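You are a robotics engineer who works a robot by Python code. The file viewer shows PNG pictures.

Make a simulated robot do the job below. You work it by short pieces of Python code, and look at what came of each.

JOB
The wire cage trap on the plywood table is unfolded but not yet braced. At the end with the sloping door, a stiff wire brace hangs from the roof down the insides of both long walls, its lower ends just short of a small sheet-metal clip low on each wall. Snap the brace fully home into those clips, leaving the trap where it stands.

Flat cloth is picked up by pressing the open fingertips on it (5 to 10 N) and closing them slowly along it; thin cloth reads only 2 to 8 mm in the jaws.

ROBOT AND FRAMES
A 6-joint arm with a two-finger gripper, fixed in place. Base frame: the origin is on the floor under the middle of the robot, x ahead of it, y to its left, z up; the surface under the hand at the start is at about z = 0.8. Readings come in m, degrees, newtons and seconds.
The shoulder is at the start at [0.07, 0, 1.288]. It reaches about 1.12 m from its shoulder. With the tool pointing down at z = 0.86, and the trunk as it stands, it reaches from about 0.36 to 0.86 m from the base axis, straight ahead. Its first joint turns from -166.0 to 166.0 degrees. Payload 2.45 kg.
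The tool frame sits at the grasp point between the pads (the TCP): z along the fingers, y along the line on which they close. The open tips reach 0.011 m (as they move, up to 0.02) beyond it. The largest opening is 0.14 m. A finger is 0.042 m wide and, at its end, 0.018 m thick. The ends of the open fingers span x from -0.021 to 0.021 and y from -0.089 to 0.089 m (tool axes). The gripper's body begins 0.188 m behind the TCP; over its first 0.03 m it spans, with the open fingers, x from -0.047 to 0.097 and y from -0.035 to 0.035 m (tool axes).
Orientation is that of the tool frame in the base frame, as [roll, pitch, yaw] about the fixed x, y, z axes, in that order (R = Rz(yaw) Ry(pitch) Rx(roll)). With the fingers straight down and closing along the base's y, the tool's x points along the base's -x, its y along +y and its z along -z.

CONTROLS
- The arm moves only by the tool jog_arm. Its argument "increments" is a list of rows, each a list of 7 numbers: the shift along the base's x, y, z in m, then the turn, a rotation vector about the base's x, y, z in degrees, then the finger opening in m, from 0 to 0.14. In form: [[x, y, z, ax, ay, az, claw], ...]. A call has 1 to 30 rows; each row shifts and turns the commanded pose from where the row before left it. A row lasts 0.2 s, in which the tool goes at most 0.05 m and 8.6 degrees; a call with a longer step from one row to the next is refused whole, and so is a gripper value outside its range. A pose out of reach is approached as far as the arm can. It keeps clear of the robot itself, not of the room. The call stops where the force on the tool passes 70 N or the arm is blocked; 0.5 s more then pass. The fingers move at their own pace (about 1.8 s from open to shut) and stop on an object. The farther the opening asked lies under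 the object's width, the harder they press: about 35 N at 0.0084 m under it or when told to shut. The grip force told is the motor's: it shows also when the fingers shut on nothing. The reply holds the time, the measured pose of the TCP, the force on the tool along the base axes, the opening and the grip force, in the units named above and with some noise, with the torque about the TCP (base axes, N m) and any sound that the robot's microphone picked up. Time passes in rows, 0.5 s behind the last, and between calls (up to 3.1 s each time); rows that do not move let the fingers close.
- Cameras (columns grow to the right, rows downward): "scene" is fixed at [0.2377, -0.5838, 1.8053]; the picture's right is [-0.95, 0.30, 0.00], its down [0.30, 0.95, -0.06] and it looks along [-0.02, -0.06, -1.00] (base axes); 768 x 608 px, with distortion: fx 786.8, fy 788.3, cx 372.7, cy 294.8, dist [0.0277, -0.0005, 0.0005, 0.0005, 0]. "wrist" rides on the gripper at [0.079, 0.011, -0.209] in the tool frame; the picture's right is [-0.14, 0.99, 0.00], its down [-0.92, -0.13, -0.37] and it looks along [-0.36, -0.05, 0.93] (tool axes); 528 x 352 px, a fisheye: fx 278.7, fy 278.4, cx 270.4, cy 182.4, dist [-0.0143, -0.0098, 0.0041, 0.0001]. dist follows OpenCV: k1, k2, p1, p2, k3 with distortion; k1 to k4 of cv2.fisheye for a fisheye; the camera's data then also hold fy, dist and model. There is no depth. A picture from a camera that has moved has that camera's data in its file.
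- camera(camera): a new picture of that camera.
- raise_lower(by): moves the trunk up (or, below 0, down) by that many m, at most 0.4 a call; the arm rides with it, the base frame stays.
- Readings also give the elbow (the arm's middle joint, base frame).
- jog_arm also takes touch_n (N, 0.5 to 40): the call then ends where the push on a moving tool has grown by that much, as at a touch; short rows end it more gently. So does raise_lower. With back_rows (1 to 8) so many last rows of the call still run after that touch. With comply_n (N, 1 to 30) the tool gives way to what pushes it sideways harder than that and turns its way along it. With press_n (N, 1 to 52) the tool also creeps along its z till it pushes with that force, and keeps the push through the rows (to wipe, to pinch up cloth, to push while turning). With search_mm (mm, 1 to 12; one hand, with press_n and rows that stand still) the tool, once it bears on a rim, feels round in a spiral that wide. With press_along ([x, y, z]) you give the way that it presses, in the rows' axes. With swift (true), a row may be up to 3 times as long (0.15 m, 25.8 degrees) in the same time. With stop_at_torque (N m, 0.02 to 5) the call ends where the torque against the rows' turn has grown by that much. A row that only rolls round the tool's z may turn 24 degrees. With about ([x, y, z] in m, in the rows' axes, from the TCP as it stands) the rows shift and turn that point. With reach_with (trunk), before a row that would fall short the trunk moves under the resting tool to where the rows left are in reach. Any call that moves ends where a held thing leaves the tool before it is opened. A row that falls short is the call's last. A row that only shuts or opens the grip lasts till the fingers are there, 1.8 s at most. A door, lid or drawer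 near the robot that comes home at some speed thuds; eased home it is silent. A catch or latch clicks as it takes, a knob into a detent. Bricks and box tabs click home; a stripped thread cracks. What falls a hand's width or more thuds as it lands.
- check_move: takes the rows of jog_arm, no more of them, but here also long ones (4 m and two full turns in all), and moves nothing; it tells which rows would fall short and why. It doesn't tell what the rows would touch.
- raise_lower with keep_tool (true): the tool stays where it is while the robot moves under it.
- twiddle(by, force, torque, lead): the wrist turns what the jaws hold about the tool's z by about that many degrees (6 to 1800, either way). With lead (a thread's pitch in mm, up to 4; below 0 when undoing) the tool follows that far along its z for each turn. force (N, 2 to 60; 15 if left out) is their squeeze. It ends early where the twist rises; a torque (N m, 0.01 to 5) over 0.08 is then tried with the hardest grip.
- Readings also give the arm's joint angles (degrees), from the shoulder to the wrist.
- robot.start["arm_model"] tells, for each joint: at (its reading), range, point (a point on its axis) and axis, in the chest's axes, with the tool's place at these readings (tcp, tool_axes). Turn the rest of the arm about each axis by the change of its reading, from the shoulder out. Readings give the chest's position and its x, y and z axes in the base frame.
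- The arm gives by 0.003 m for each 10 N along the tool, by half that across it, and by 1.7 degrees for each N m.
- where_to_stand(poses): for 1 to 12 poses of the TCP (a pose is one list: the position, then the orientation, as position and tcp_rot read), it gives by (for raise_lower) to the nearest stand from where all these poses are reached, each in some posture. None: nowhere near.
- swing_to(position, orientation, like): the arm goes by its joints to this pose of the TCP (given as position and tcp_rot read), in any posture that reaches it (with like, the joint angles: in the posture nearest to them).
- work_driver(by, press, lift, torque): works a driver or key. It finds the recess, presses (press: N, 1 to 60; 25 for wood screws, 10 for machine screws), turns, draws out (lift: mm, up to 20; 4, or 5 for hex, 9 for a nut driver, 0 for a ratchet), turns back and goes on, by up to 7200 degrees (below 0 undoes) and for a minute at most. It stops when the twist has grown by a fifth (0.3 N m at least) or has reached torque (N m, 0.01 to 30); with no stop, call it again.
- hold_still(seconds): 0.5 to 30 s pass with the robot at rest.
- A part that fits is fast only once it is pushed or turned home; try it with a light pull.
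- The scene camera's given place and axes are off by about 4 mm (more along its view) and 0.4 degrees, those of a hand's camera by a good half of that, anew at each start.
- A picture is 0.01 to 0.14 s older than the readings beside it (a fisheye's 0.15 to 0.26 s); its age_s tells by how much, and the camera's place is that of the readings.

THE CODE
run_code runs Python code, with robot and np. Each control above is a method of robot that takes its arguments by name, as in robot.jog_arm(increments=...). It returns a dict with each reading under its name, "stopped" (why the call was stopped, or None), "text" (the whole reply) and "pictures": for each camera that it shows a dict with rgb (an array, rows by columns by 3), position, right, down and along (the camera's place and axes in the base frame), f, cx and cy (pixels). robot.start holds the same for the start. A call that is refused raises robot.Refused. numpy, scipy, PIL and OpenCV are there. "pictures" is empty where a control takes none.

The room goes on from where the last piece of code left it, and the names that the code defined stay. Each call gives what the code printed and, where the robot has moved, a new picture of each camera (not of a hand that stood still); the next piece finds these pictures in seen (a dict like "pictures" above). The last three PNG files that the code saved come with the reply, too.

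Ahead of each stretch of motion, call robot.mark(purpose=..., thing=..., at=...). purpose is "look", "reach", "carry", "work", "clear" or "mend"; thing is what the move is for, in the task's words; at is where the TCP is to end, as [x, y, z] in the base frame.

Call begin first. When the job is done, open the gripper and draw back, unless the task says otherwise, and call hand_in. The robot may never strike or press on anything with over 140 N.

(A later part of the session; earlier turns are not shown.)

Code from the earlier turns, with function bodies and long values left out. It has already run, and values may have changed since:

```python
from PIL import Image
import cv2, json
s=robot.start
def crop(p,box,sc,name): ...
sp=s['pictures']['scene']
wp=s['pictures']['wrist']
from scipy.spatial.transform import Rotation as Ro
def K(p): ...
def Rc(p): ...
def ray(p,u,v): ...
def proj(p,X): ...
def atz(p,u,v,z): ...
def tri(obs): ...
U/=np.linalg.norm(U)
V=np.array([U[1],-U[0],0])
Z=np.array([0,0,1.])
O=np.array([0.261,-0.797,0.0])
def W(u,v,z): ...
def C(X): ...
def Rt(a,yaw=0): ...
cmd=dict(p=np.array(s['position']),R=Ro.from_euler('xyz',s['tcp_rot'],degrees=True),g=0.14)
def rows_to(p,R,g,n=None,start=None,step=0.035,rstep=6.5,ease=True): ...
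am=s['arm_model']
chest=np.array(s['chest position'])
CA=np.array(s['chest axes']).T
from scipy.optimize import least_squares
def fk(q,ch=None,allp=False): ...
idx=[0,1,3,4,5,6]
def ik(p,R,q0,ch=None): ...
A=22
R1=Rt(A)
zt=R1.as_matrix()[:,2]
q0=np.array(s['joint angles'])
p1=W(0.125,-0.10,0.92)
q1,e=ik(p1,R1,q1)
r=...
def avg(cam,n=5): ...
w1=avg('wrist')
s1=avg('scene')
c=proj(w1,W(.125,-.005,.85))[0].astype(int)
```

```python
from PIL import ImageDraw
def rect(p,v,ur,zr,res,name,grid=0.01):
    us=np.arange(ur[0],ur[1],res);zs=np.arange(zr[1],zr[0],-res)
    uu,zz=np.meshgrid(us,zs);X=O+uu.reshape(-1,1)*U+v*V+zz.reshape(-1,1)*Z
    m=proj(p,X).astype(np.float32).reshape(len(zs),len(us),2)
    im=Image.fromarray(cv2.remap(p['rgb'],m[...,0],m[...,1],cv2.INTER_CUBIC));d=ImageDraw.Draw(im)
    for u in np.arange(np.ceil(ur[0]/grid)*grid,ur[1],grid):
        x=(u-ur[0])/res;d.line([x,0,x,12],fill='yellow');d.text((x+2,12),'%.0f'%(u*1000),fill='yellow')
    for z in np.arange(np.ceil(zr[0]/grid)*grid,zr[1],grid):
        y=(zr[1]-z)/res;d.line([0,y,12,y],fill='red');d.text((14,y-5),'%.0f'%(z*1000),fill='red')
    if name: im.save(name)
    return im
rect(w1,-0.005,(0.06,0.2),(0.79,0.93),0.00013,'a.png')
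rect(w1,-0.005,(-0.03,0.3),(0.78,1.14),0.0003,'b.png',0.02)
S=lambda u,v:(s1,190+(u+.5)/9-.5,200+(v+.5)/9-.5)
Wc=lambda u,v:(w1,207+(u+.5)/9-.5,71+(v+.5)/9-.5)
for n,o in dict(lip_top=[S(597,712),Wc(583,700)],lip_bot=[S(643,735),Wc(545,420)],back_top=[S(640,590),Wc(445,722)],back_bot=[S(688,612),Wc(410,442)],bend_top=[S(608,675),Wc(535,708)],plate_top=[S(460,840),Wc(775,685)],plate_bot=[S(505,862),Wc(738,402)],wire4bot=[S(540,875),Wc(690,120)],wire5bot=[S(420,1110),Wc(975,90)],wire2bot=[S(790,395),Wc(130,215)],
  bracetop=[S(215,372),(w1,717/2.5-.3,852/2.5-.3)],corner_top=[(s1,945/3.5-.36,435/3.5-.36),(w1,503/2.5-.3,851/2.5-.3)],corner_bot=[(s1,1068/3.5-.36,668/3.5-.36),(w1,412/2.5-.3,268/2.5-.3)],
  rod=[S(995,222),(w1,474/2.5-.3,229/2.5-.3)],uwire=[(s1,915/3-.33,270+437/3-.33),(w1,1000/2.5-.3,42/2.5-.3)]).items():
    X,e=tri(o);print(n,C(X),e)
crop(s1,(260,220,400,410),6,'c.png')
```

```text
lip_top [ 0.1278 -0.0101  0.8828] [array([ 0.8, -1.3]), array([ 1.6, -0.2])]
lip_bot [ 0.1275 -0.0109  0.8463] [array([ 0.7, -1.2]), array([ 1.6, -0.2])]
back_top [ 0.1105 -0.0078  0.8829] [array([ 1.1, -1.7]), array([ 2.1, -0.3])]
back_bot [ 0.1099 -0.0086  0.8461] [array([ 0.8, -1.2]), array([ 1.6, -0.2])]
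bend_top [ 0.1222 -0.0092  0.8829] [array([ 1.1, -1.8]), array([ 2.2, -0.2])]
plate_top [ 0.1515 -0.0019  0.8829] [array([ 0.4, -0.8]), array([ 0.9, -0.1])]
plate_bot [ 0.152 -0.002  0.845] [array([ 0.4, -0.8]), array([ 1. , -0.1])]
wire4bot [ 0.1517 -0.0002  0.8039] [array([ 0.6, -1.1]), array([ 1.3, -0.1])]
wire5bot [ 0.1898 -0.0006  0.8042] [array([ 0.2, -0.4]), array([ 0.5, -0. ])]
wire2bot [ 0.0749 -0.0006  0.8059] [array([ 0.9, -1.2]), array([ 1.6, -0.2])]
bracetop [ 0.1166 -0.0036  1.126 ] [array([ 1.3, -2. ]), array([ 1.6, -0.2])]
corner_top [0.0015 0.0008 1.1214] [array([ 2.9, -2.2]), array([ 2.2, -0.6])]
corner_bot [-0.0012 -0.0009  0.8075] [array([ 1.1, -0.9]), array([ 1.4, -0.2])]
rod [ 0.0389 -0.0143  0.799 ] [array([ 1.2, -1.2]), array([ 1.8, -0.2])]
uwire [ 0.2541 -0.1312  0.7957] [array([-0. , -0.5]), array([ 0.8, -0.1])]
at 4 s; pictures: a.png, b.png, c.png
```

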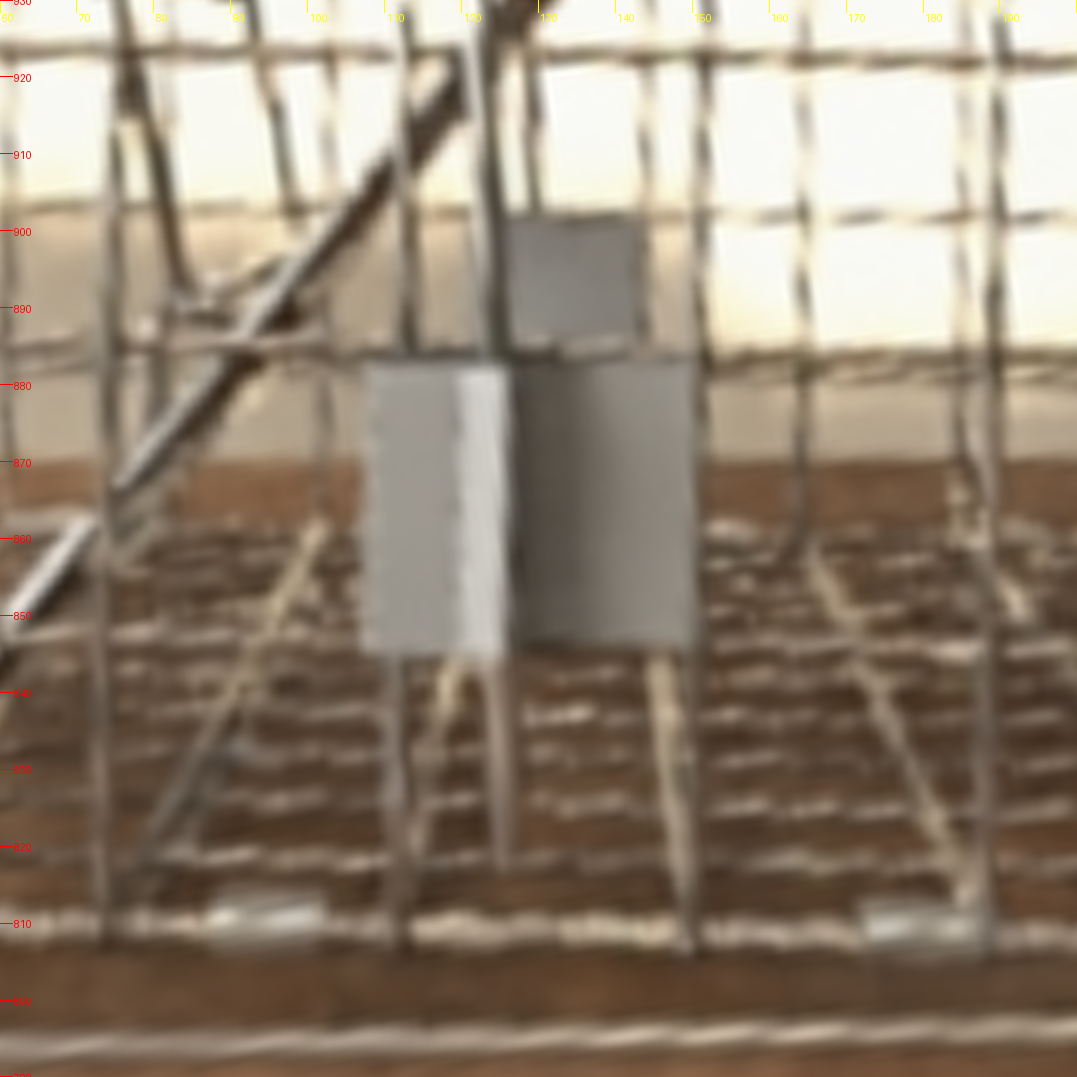

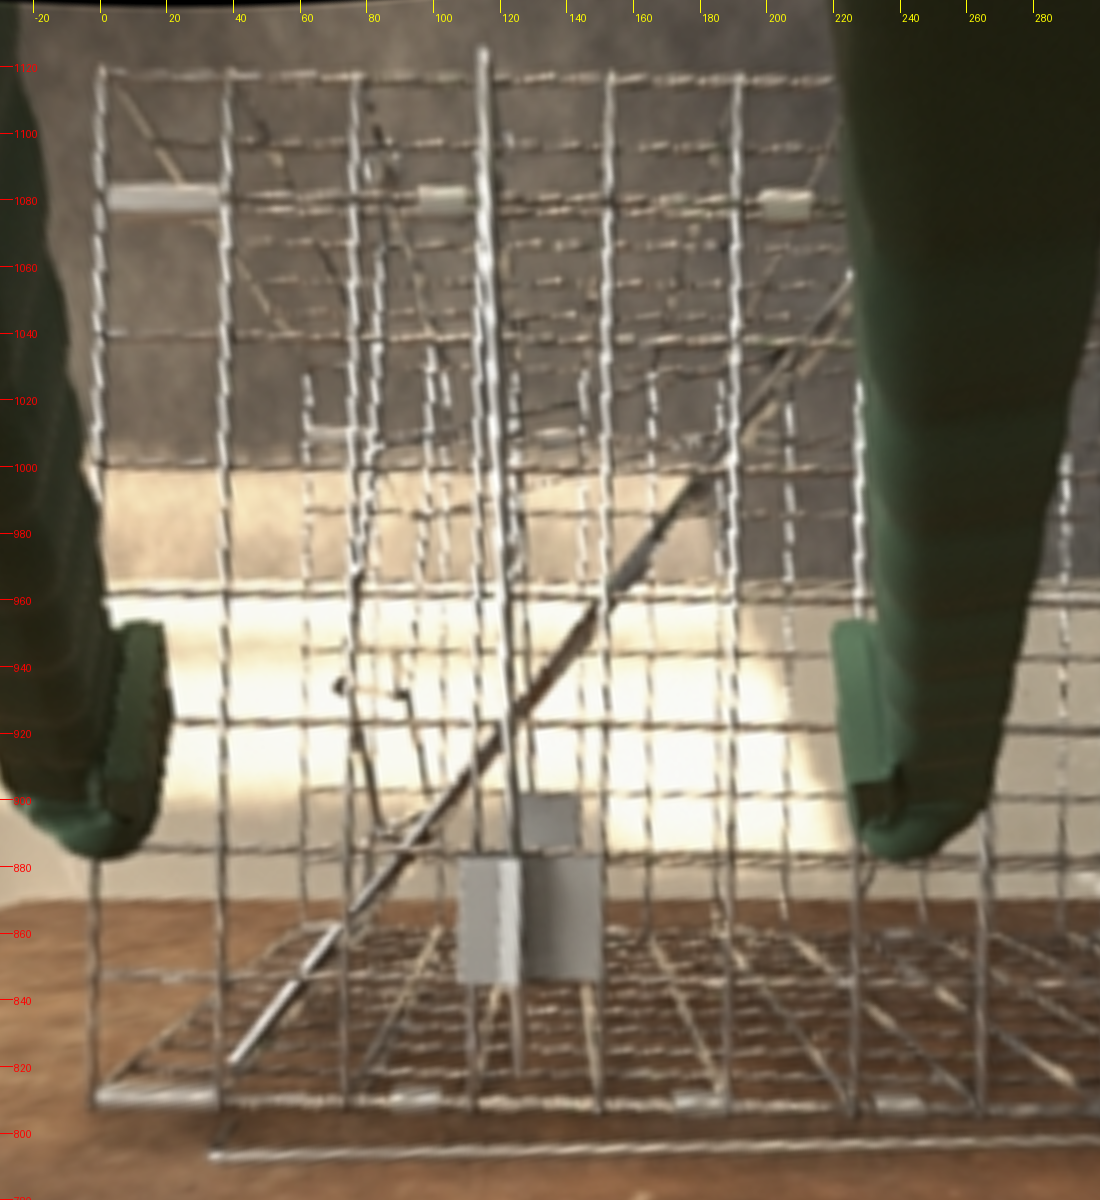

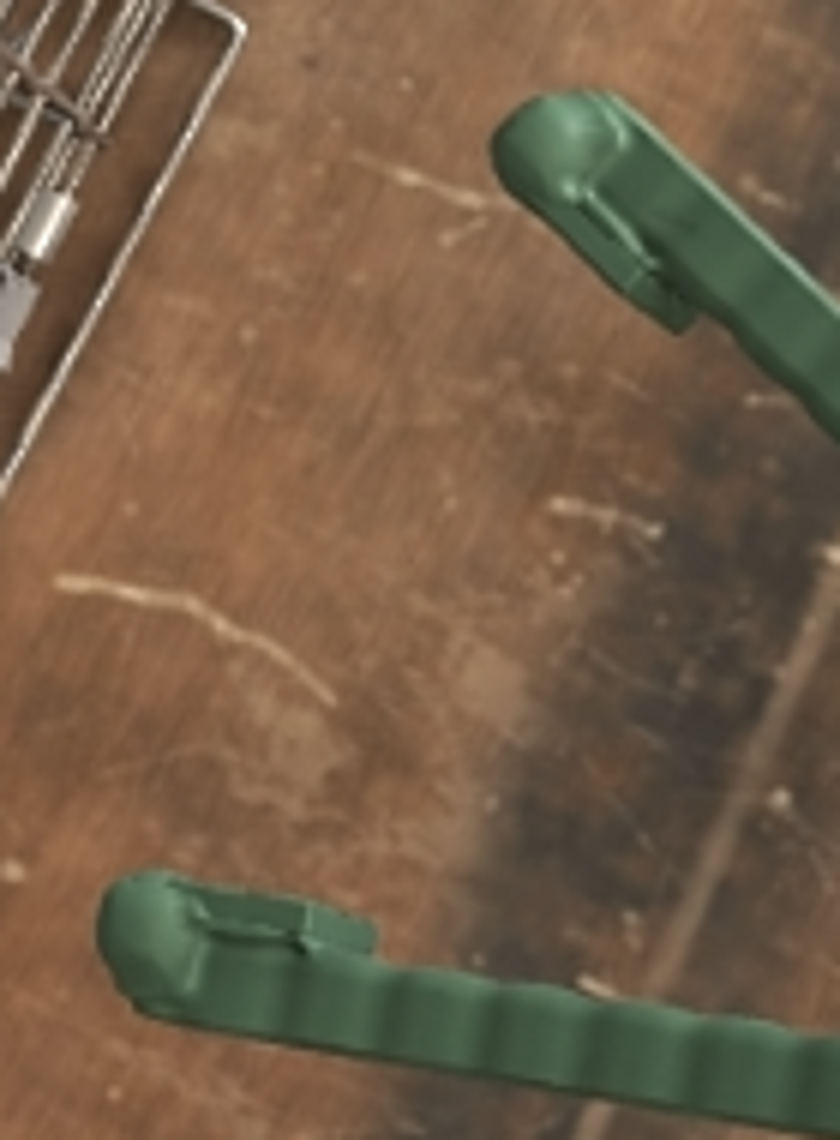

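```python
print('door edge',C(atz(s1,190+800/9,200+90/9,0.82)))
def go(p,R=None,g=None,n=None,ease=True,extra=0,**kw):
    R=cmd['R'] if R is None else R; g=cmd['g'] if g is None else g
    rows=rows_to(p,R,g,n=n,ease=ease)+[[0,0,0,0,0,0,float(g)]]*extra
    r=robot.jog_arm(increments=rows,**kw)
    cmd.update(p=np.array(p),R=R,g=g)
    if r['stopped']: cmd['p']=np.array(r['position'])
    rep(r);return r
def rep(r):
    F=np.array(r['wrist_force']);print(r['text']);print('cage pos',C(r['position']),'F uvz',np.round([F@U,F@V,F[2]],1))
p2=W(0.118,-0.04,0.908)
robot.mark(purpose='reach',thing='wire brace just above the near clip',at=list(map(float,p2)))
r=go(p2,g=0.024,n=8)
w2=avg('wrist');s2=avg('scene')
rect(w2,-0.003,(0.05,0.19),(0.81,0.96),0.00013,'a.png')
crop(s2,(215,215,345,345),8,'b.png')
```

```text
door edge [0.0392 0.0153 0.82  ]
clock: 5.9
position: [0.3172, -0.6853, 0.906]
tcp_rot: [179.8, 68.1, 135.0]
wrist_force: [1.4, 0.2, 0.1]
torque: [0.01, -0.03, 0.01]
opening: 0.0235
grasp_force: 0.1
joint angles: [85.8, 68.3, 0.0, 106.3, -42.7, -64.1, 4.1]
elbow: [0.1, -0.4033, 1.4048]
joints allow a turn about the tool's z of: [160.0, -170.0]
trunk travel left (down, up): [-0.098, 0.132]
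chest position: [0.0403, -0.0005, 1.2878]
chest axes: [[1.0, 0.0, -0.0002], [0.0, 1.0, 0.0001], [0.0002, -0.0001, 1.0]]
cage pos [ 0.1188 -0.0391  0.906 ] F uvz [1.1 0.9 0.1]
at 6 s; pictures: scene, wrist, a.png, b.png
```

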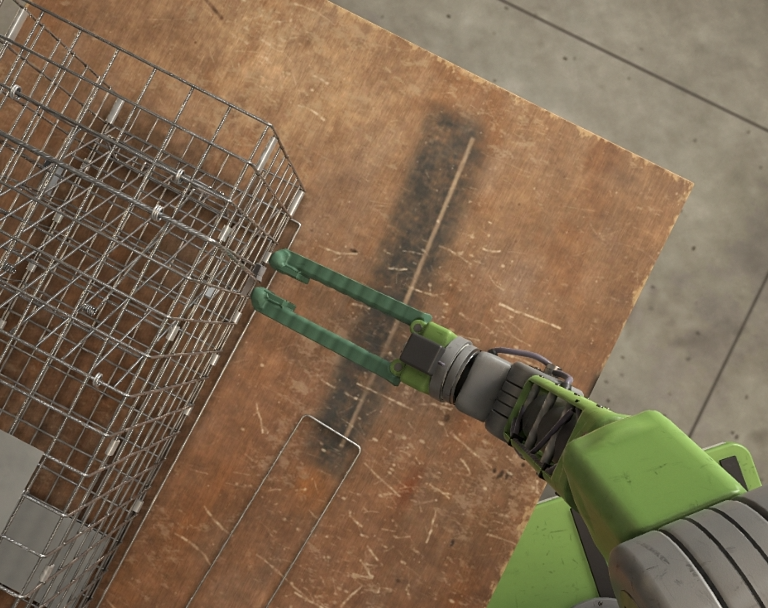

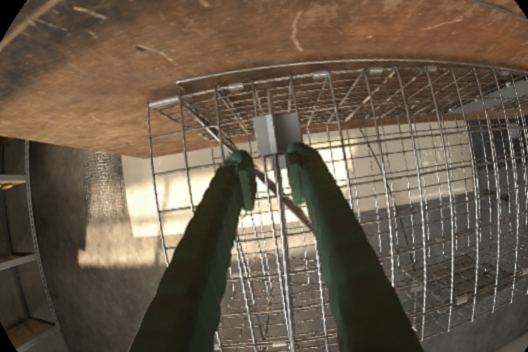

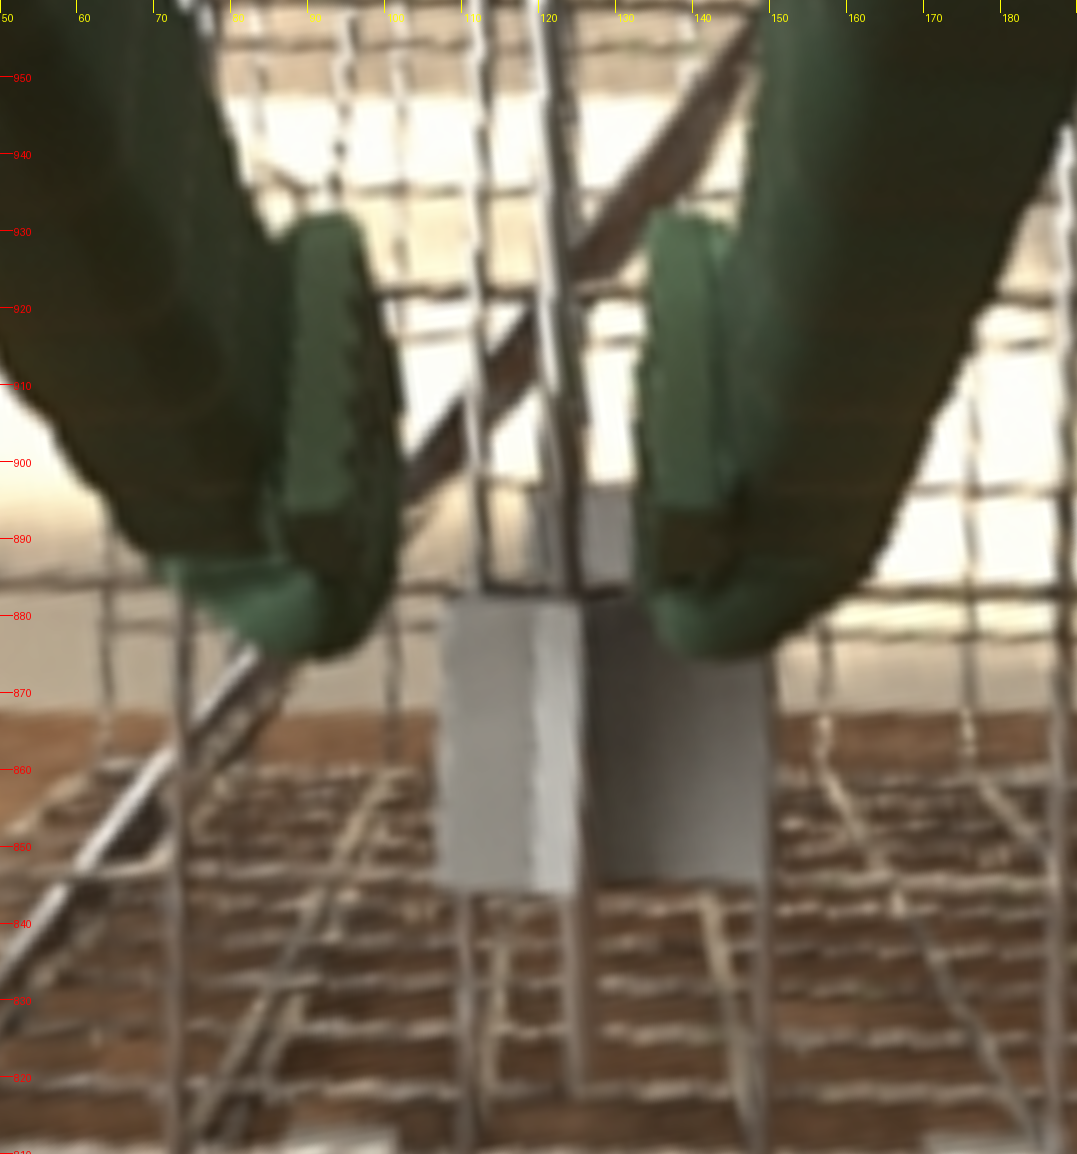

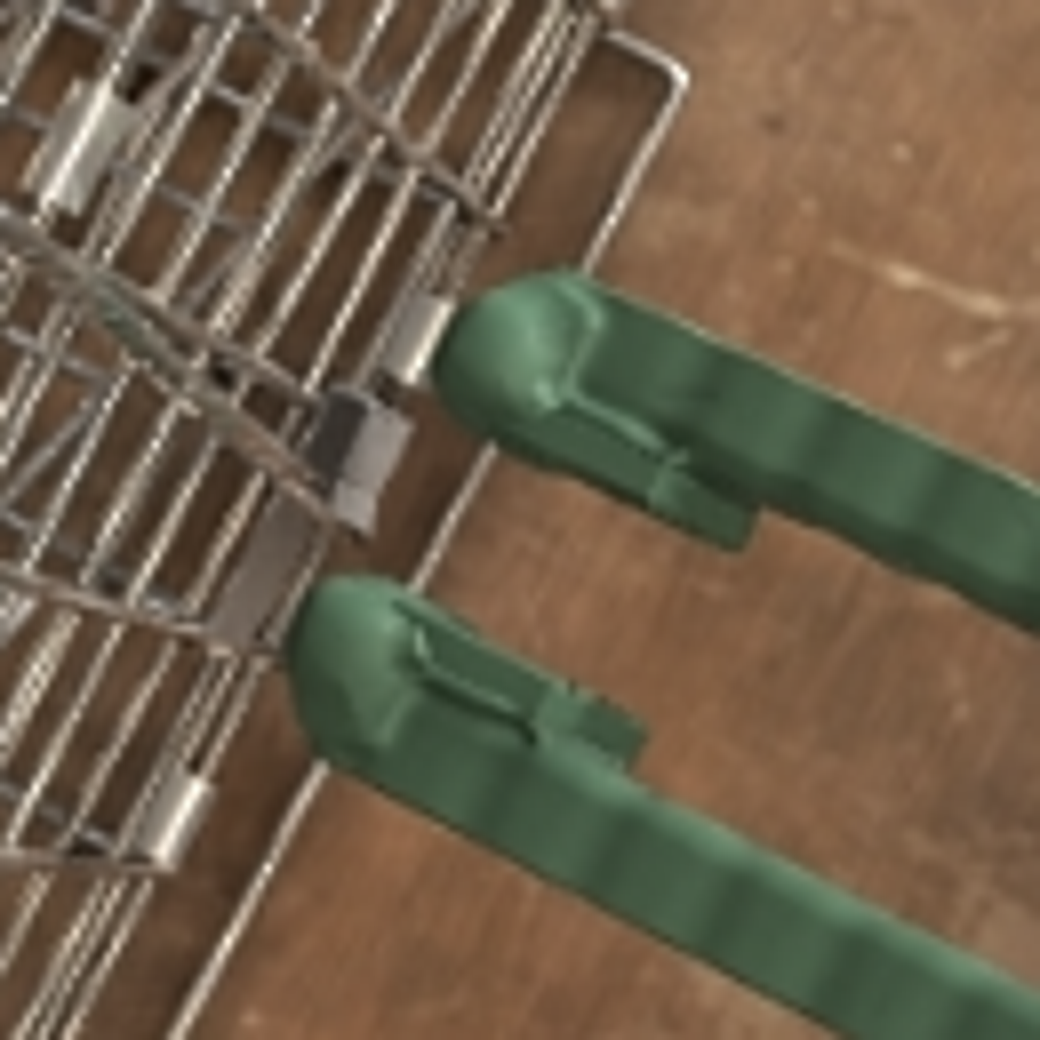

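```python
def tool_ray(p,u,v,pos,rot):
    R=Ro.from_euler('xyz',rot,degrees=True).as_matrix()
    return R.T@(p['position']-np.array(pos)),R.T@ray(p,u,v)
def supp(o,d):
    n=np.array([d[2],-d[0]]);n/=np.linalg.norm(n);h=n@o[[0,2]]
    if h<0:n,h=-n,-h
    return n,round(h,4)
r2=r
for u,v in [(99,250),(364,1020)]: print('start',supp(*tool_ray(sp,600+(u+.5)/4.5-.5,50+(v+.5)/4.5-.5,s['position'],s['tcp_rot'])))
for u,v in [(437,345),(292,625)]: print('now',supp(*tool_ray(s2,215+(u+.5)/8-.5,215+(v+.5)/8-.5,r['position'],r['tcp_rot'])))
for u,z in [(.091,.874),(.144,.874),(.094,.932),(.139,.9325)]:
    q=proj(w2,W(u,-.003,z))[0];print('wrist',supp(*tool_ray(w2,*q,r['position'],r['tcp_rot'])))
print(C(w2['position']))
im=Image.fromarray((255*(w2['rgb']/255.)**0.55).astype(np.uint8));crop(np.array(im),(200,120,340,230),8,'a.png')
im=Image.fromarray((255*(wp['rgb']/255.)**1.2).astype(np.uint8));crop(np.array(im),(335,125,425,215),10,'b.png')
```

```text
start (array([-0.9291,  0.3699]), np.float64(0.0237))
start (array([-0.929,  0.37 ]), np.float64(0.0236))
now (array([-0.5212,  0.8535]), np.float64(0.0224))
now (array([-0.521 ,  0.8536]), np.float64(0.0222))
wrist (array([0.9711, 0.2389]), np.float64(0.0266))
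wrist (array([0.9711, 0.2386]), np.float64(0.0266))
wrist (array([-0.8945, -0.4471]), np.float64(0.023))
wrist (array([-0.8938, -0.4486]), np.float64(0.0234))
[ 0.1283 -0.2627  0.9109]
at 6 s; pictures: a.png, b.png
```

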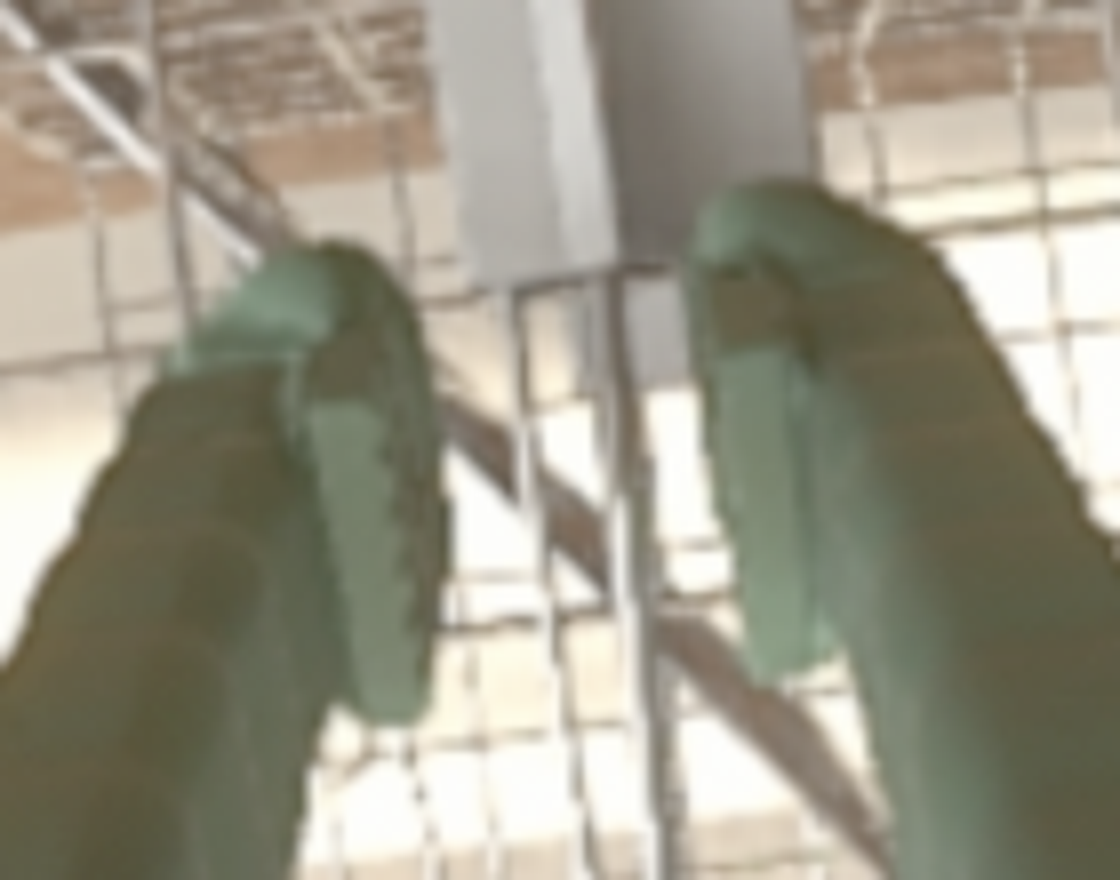

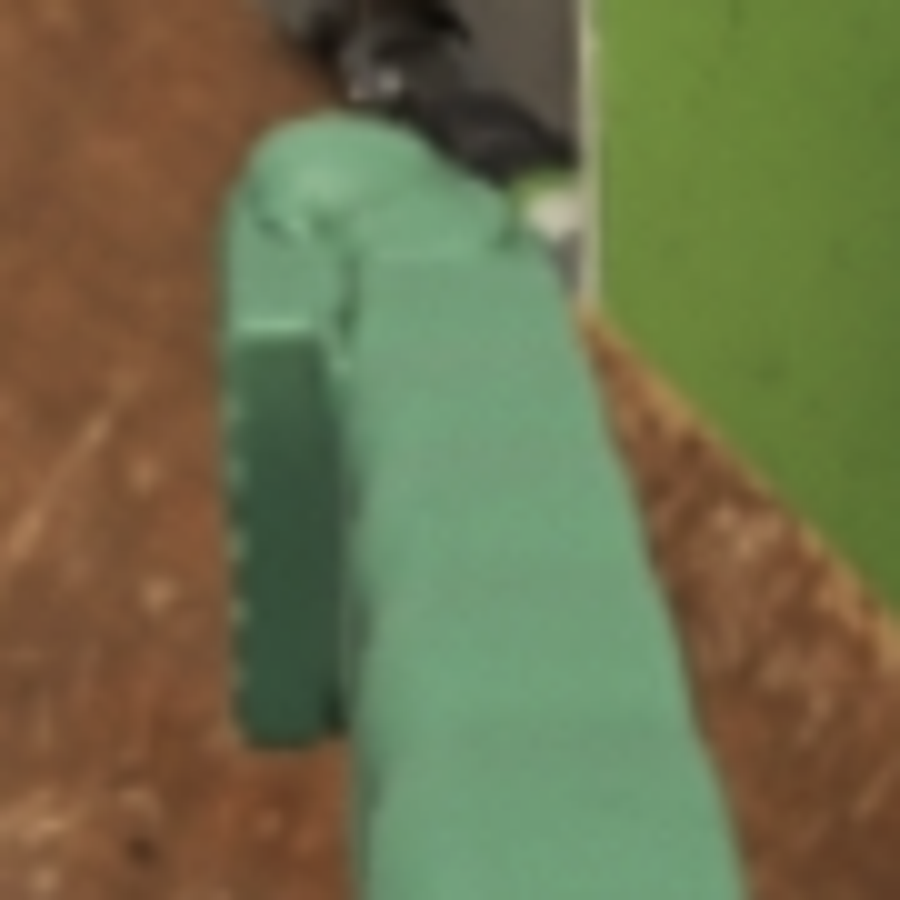

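```python
R3=Rt(53);p3=W(0.1135,-0.033,0.913)
print(robot.check_move(increments=rows_to(p3,R3,0.024)+[list(0.02*V)+[0,0,0,0.024]])['text'])
print(ik(p3,R3,r['joint angles']))
```

```text
every row is in reach
(array([ 78.7162,  54.6959,   0.    ,  99.1349, -73.899 , -20.3819,
        44.773 ]), np.float64(4.990893871991119e-10))
at 6 s; pictures: scene, wrist
```

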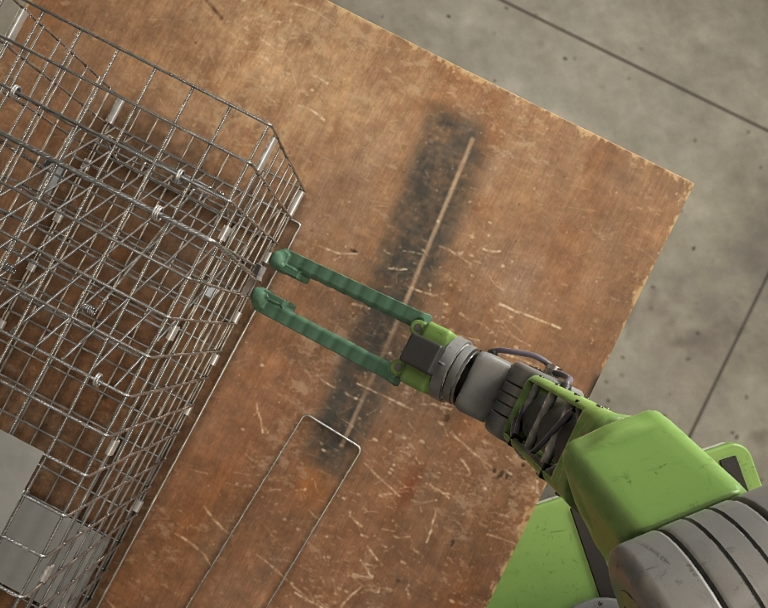

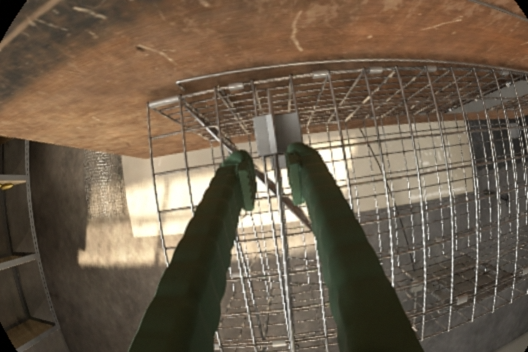

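```python
robot.mark(purpose='reach',thing='wire brace just above the near clip',at=list(map(float,p3)))
r=go(p3,R3,n=8);r3=r
w3=avg('wrist');s3=avg('scene')
rect(w3,-0.001,(0.05,0.19),(0.81,0.96),0.00013,'a.png')
crop(s3,(205,215,335,345),8,'b.png')
```

```text
clock: 8.0
position: [0.3178, -0.6945, 0.9141]
tcp_rot: [179.8, 37.1, 134.9]
wrist_force: [-0.8, -0.3, -0.2]
torque: [0.05, -0.01, 0.08]
opening: 0.0235
grasp_force: 0.0
joint angles: [78.8, 54.7, 0.0, 99.0, -74.3, -20.5, 45.3]
elbow: [0.1401, -0.3541, 1.495]
joints allow a turn about the tool's z of: [130.0, -220.0]
trunk travel left (down, up): [-0.098, 0.132]
chest position: [0.0398, -0.0007, 1.2878]
chest axes: [[1.0, 0.0, 0.0002], [0.0, 1.0, 0.0002], [-0.0002, -0.0002, 1.0]]
cage pos [ 0.1127 -0.0322  0.9141] F uvz [-0.8 -0.4 -0.2]
at 8 s; pictures: scene, wrist, a.png, b.png
```

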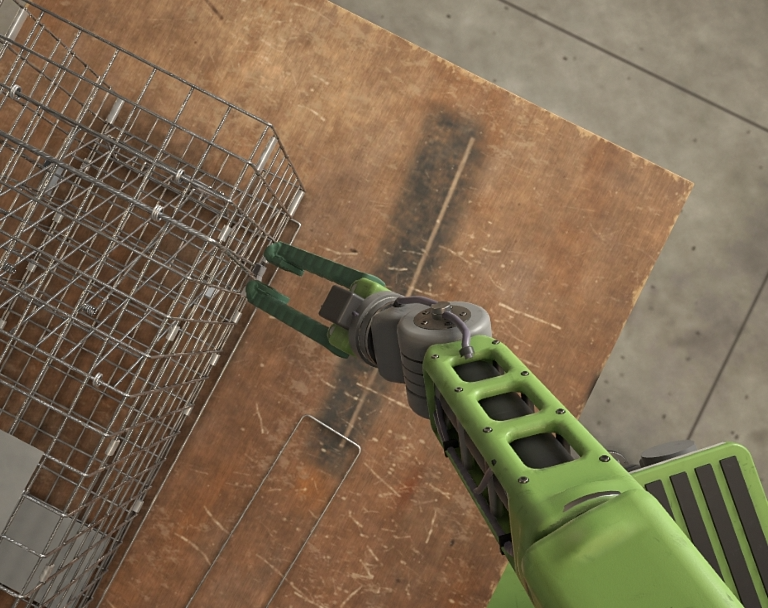

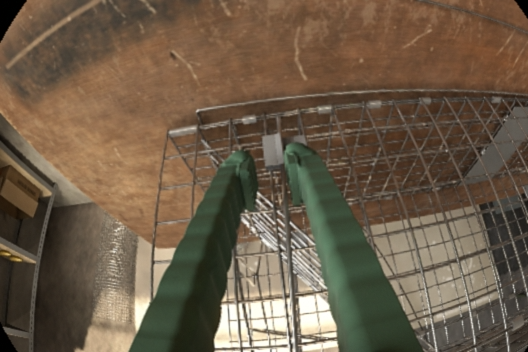

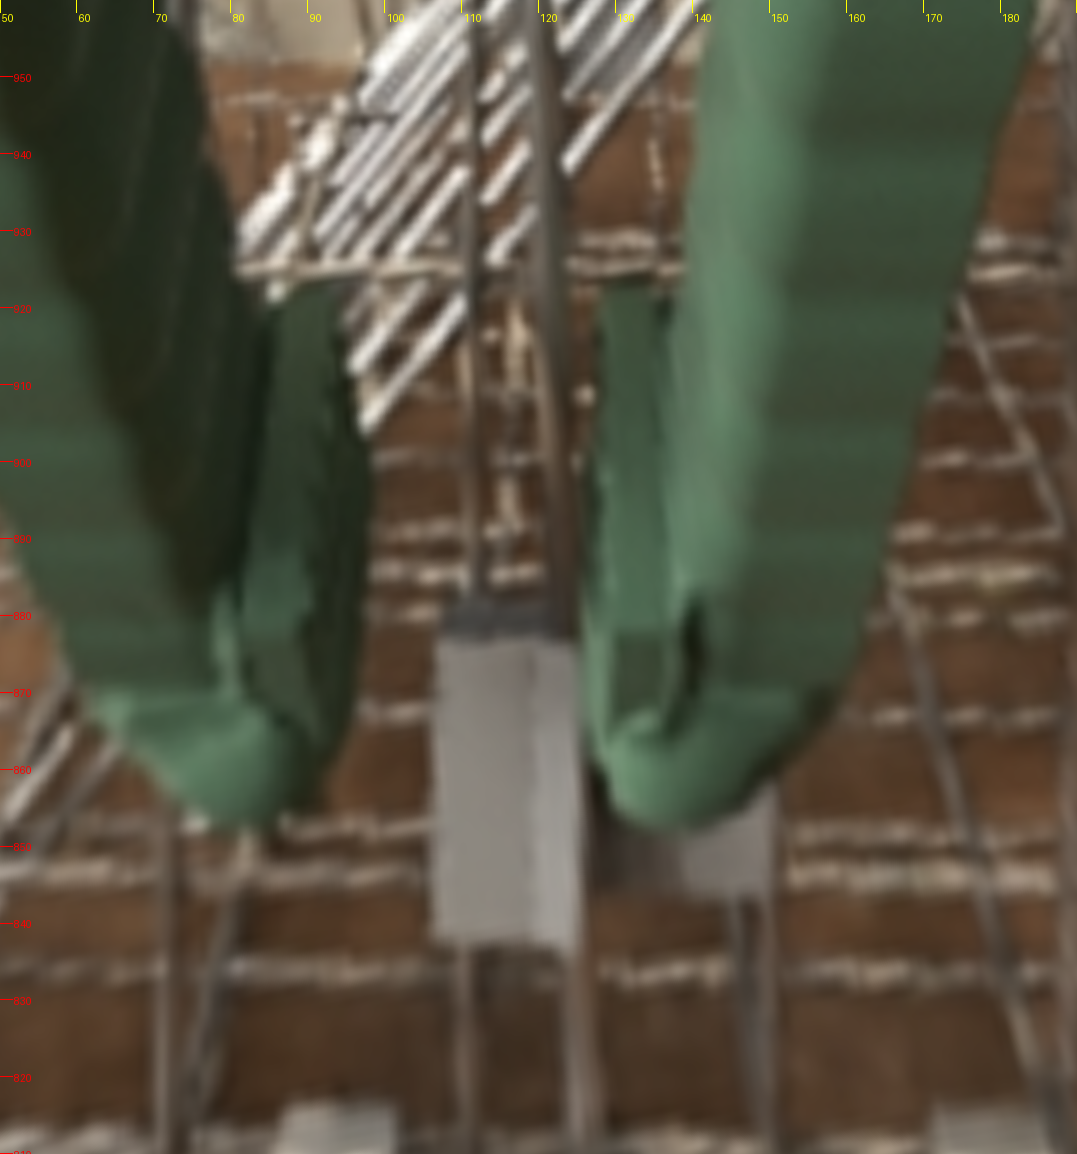

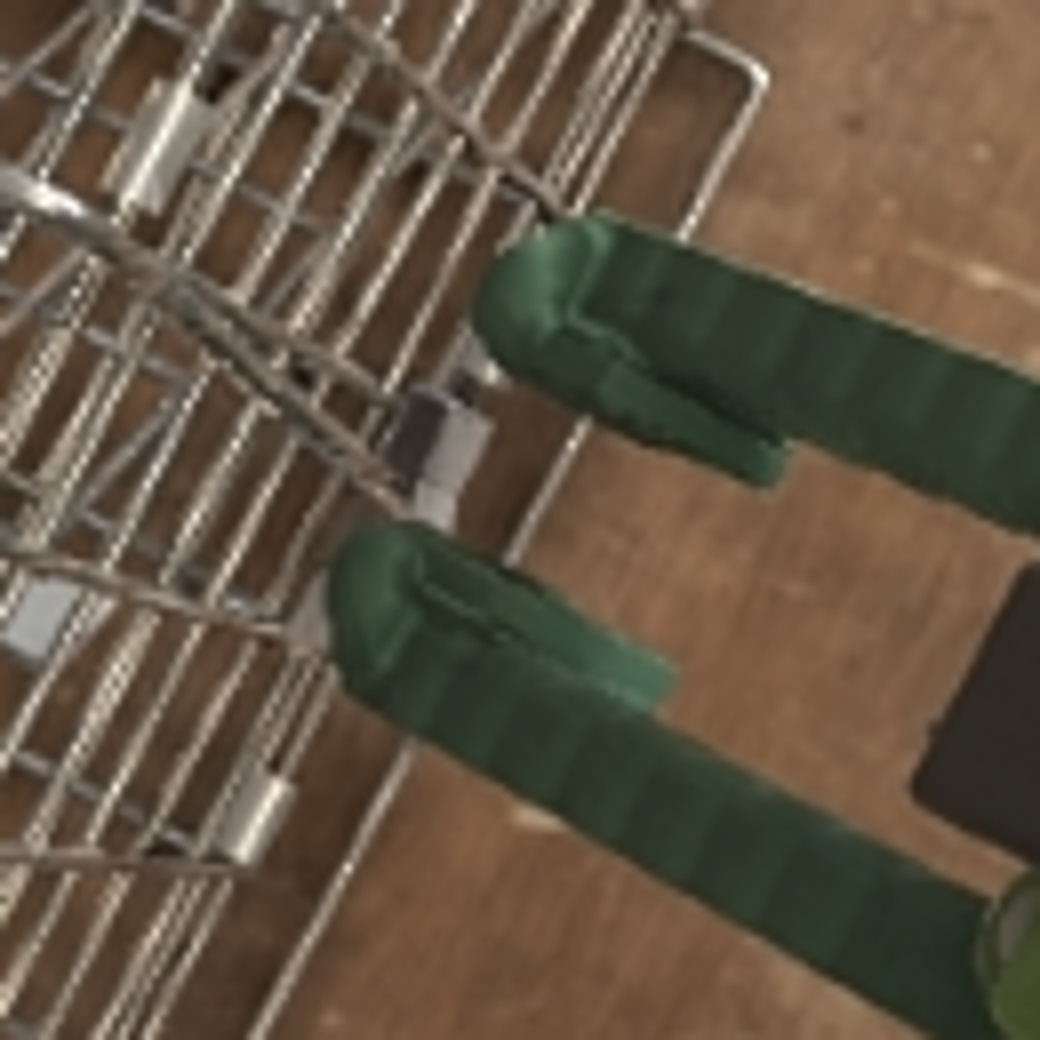

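```python
p4=W(0.1145,-0.013,0.910)
robot.mark(purpose='reach',thing='wire brace and the wall wire beside it',at=list(map(float,p4)))
r=go(p4,n=8,ease=False,touch_n=3.0);r4=r
w4=avg('wrist');s4=avg('scene')
rect(w4,-0.001,(0.05,0.19),(0.81,0.96),0.00013,'a.png')
crop(s4,(205,215,335,345),8,'b.png')
```

```text
clock: 9.9
position: [0.3284, -0.7031, 0.9097]
tcp_rot: [179.7, 37.1, 134.9]
wrist_force: [-0.3, 0.3, 0.8]
torque: [0.01, -0.03, 0.02]
opening: 0.0235
grasp_force: 0.1
joint angles: [78.0, 56.0, 0.0, 96.5, -76.8, -19.9, 48.7]
elbow: [0.1457, -0.3602, 1.4884]
joints allow a turn about the tool's z of: [120.0, -220.0]
trunk travel left (down, up): [-0.098, 0.132]
chest position: [0.0401, -0.0004, 1.2878]
chest axes: [[1.0, 0.0, 0.0], [0.0, 1.0, 0.0], [0.0, 0.0, 1.0]]
stopped in row 7: the force on the tool changed by as much as was asked; the commanded pose now lies on the row's line, as far along as the tool got
cage pos [ 0.1141 -0.0186  0.9097] F uvz [ 0.  -0.4  0.8]
at 10 s; pictures: scene, wrist, a.png, b.png
```

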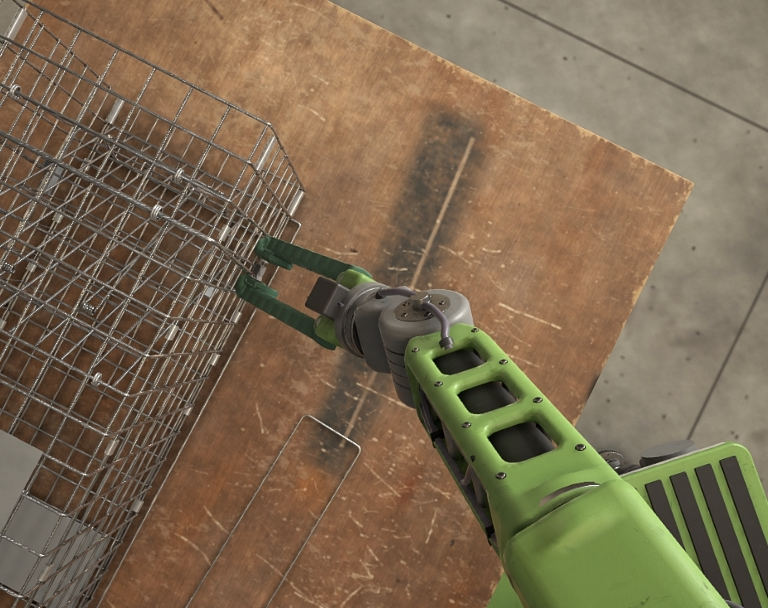

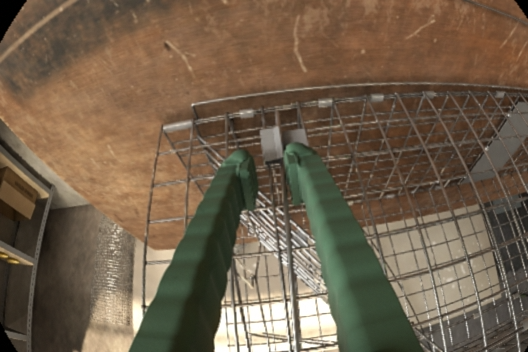

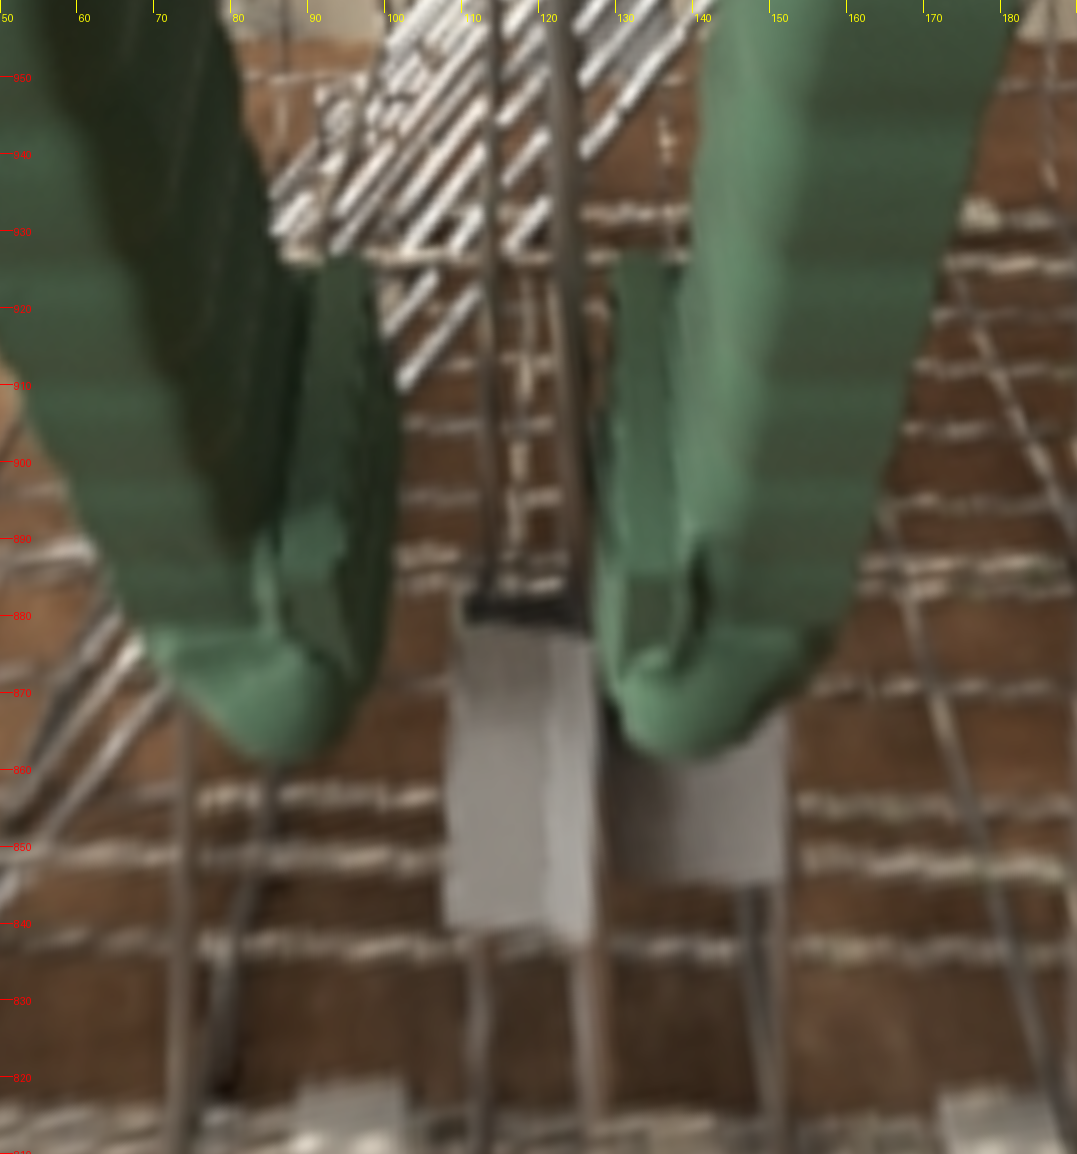

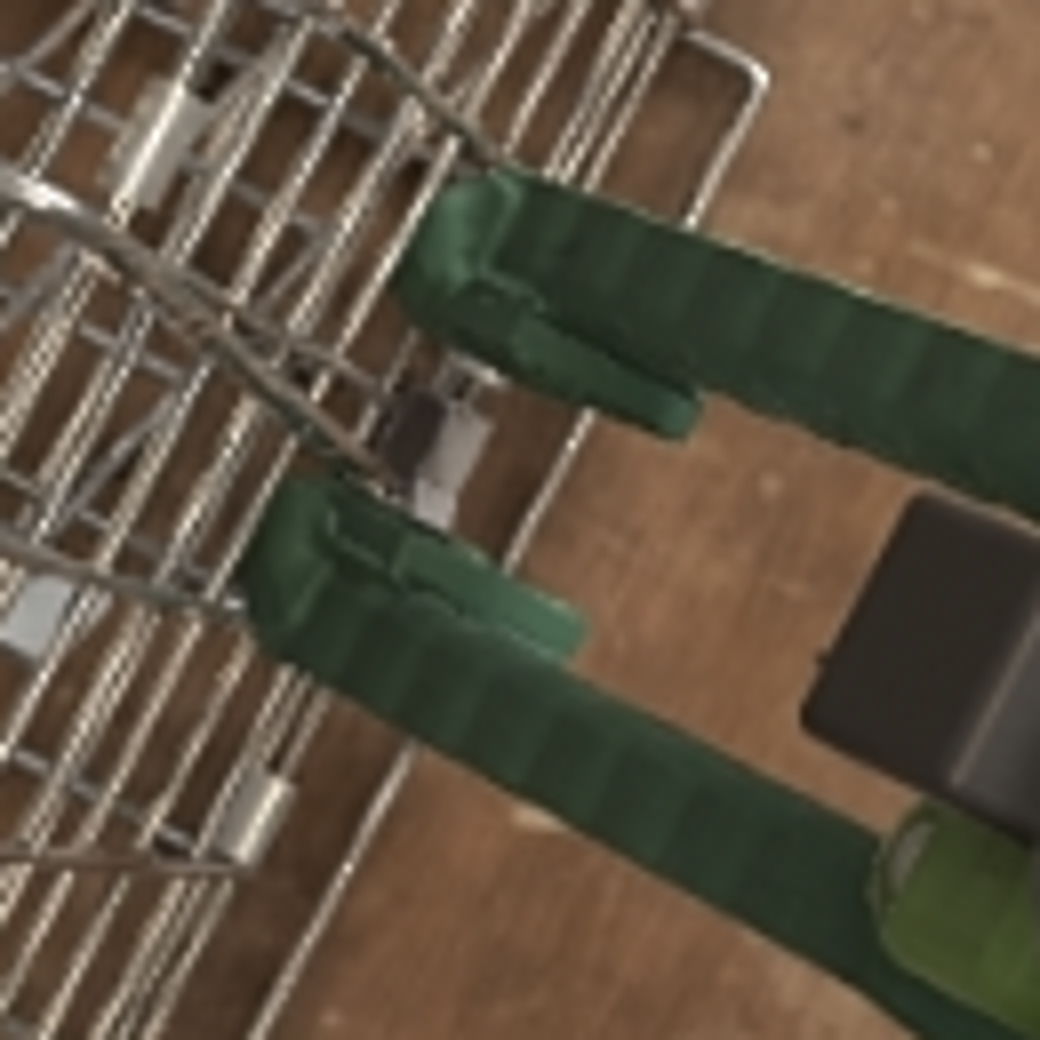

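```python
r=robot.hold_still(seconds=0.6);rep(r)
def shift(a,b,box):
    A=cv2.cvtColor(a['rgb'],cv2.COLOR_RGB2GRAY).astype(np.float32)[box[1]:box[3],box[0]:box[2]]
    B=cv2.cvtColor(b['rgb'],cv2.COLOR_RGB2GRAY).astype(np.float32)[box[1]:box[3],box[0]:box[2]]
    M=np.eye(2,3,dtype=np.float32)
    try: cc,M=cv2.findTransformECC(A,B,M,cv2.MOTION_TRANSLATION,(3,100,1e-5),None,3)
    except Exception as e: return None
    return np.round(M[:,2],2),round(cc,2)
boxes=dict(roofcorner=(255,110,280,135),ring=(148,203,168,223),plate=(10,430,50,490),rod=(288,215,306,240),rod2=(110,540,150,600),botclip=(228,308,244,328),farbot=(105,97,127,125))
def shifts(b):
    for k,bx in boxes.items(): print(k,shift(s1,b,bx))
shifts(s3);print();shifts(s4)
crop(s4,(225,225,290,305),14,'a.png')
for u,v in [(476,300),(332,570)]: print('s3',supp(*tool_ray(s3,205+(u+.5)/8-.5,215+(v+.5)/8-.5,r3['position'],r3['tcp_rot'])))
```

```text
clock: 10.5
position: [0.3284, -0.7031, 0.9097]
tcp_rot: [179.7, 37.1, 134.9]
wrist_force: [-0.6, 0.0, -0.2]
mean force: [-0.45, 0.69, 0.08]
torque: [0.02, 0.02, 0.04]
opening: 0.0235
grasp_force: 0.1
joint angles: [78.0, 56.0, 0.0, 96.5, -76.8, -19.9, 48.6]
elbow: [0.1471, -0.3586, 1.4867]
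trunk travel left (down, up): [-0.098, 0.132]
chest position: [0.0401, -0.0004, 1.2878]
chest axes: [[1.0, 0.0, 0.0], [0.0, 1.0, 0.0], [0.0, 0.0, 1.0]]
cage pos [ 0.1141 -0.0186  0.9097] F uvz [-0.4 -0.4 -0.2]
roofcorner (array([-0., -0.], dtype=float32), 1.0)
ring (array([ 0.02, -0.02], dtype=float32), 1.0)
plate (array([-0.  ,  0.01], dtype=float32), 1.0)
rod (array([-0.02, -0.02], dtype=float32), 1.0)
rod2 (array([ 0.12, -0.03], dtype=float32), 0.98)
botclip (array([ 0.02, -0.08], dtype=float32), 0.99)
farbot (array([ 0.02, -0.02], dtype=float32), 1.0)

roofcorner None
ring (array([-0.78, -0.34], dtype=float32), 0.95)
plate (array([-0.53, -0.31], dtype=float32), 0.99)
rod (array([-0.02,  0.02], dtype=float32), 1.0)
rod2 (array([ 0.12, -0.11], dtype=float32), 0.96)
botclip (array([-0.01, -0.09], dtype=float32), 0.98)
farbot (array([-0.03, -0.01], dtype=float32), 0.99)
s3 (array([-0.8904,  0.4551]), np.float64(0.0223))
s3 (array([-0.8905,  0.4549]), np.float64(0.0225))
at 11 s; pictures: scene, wrist, a.png
```

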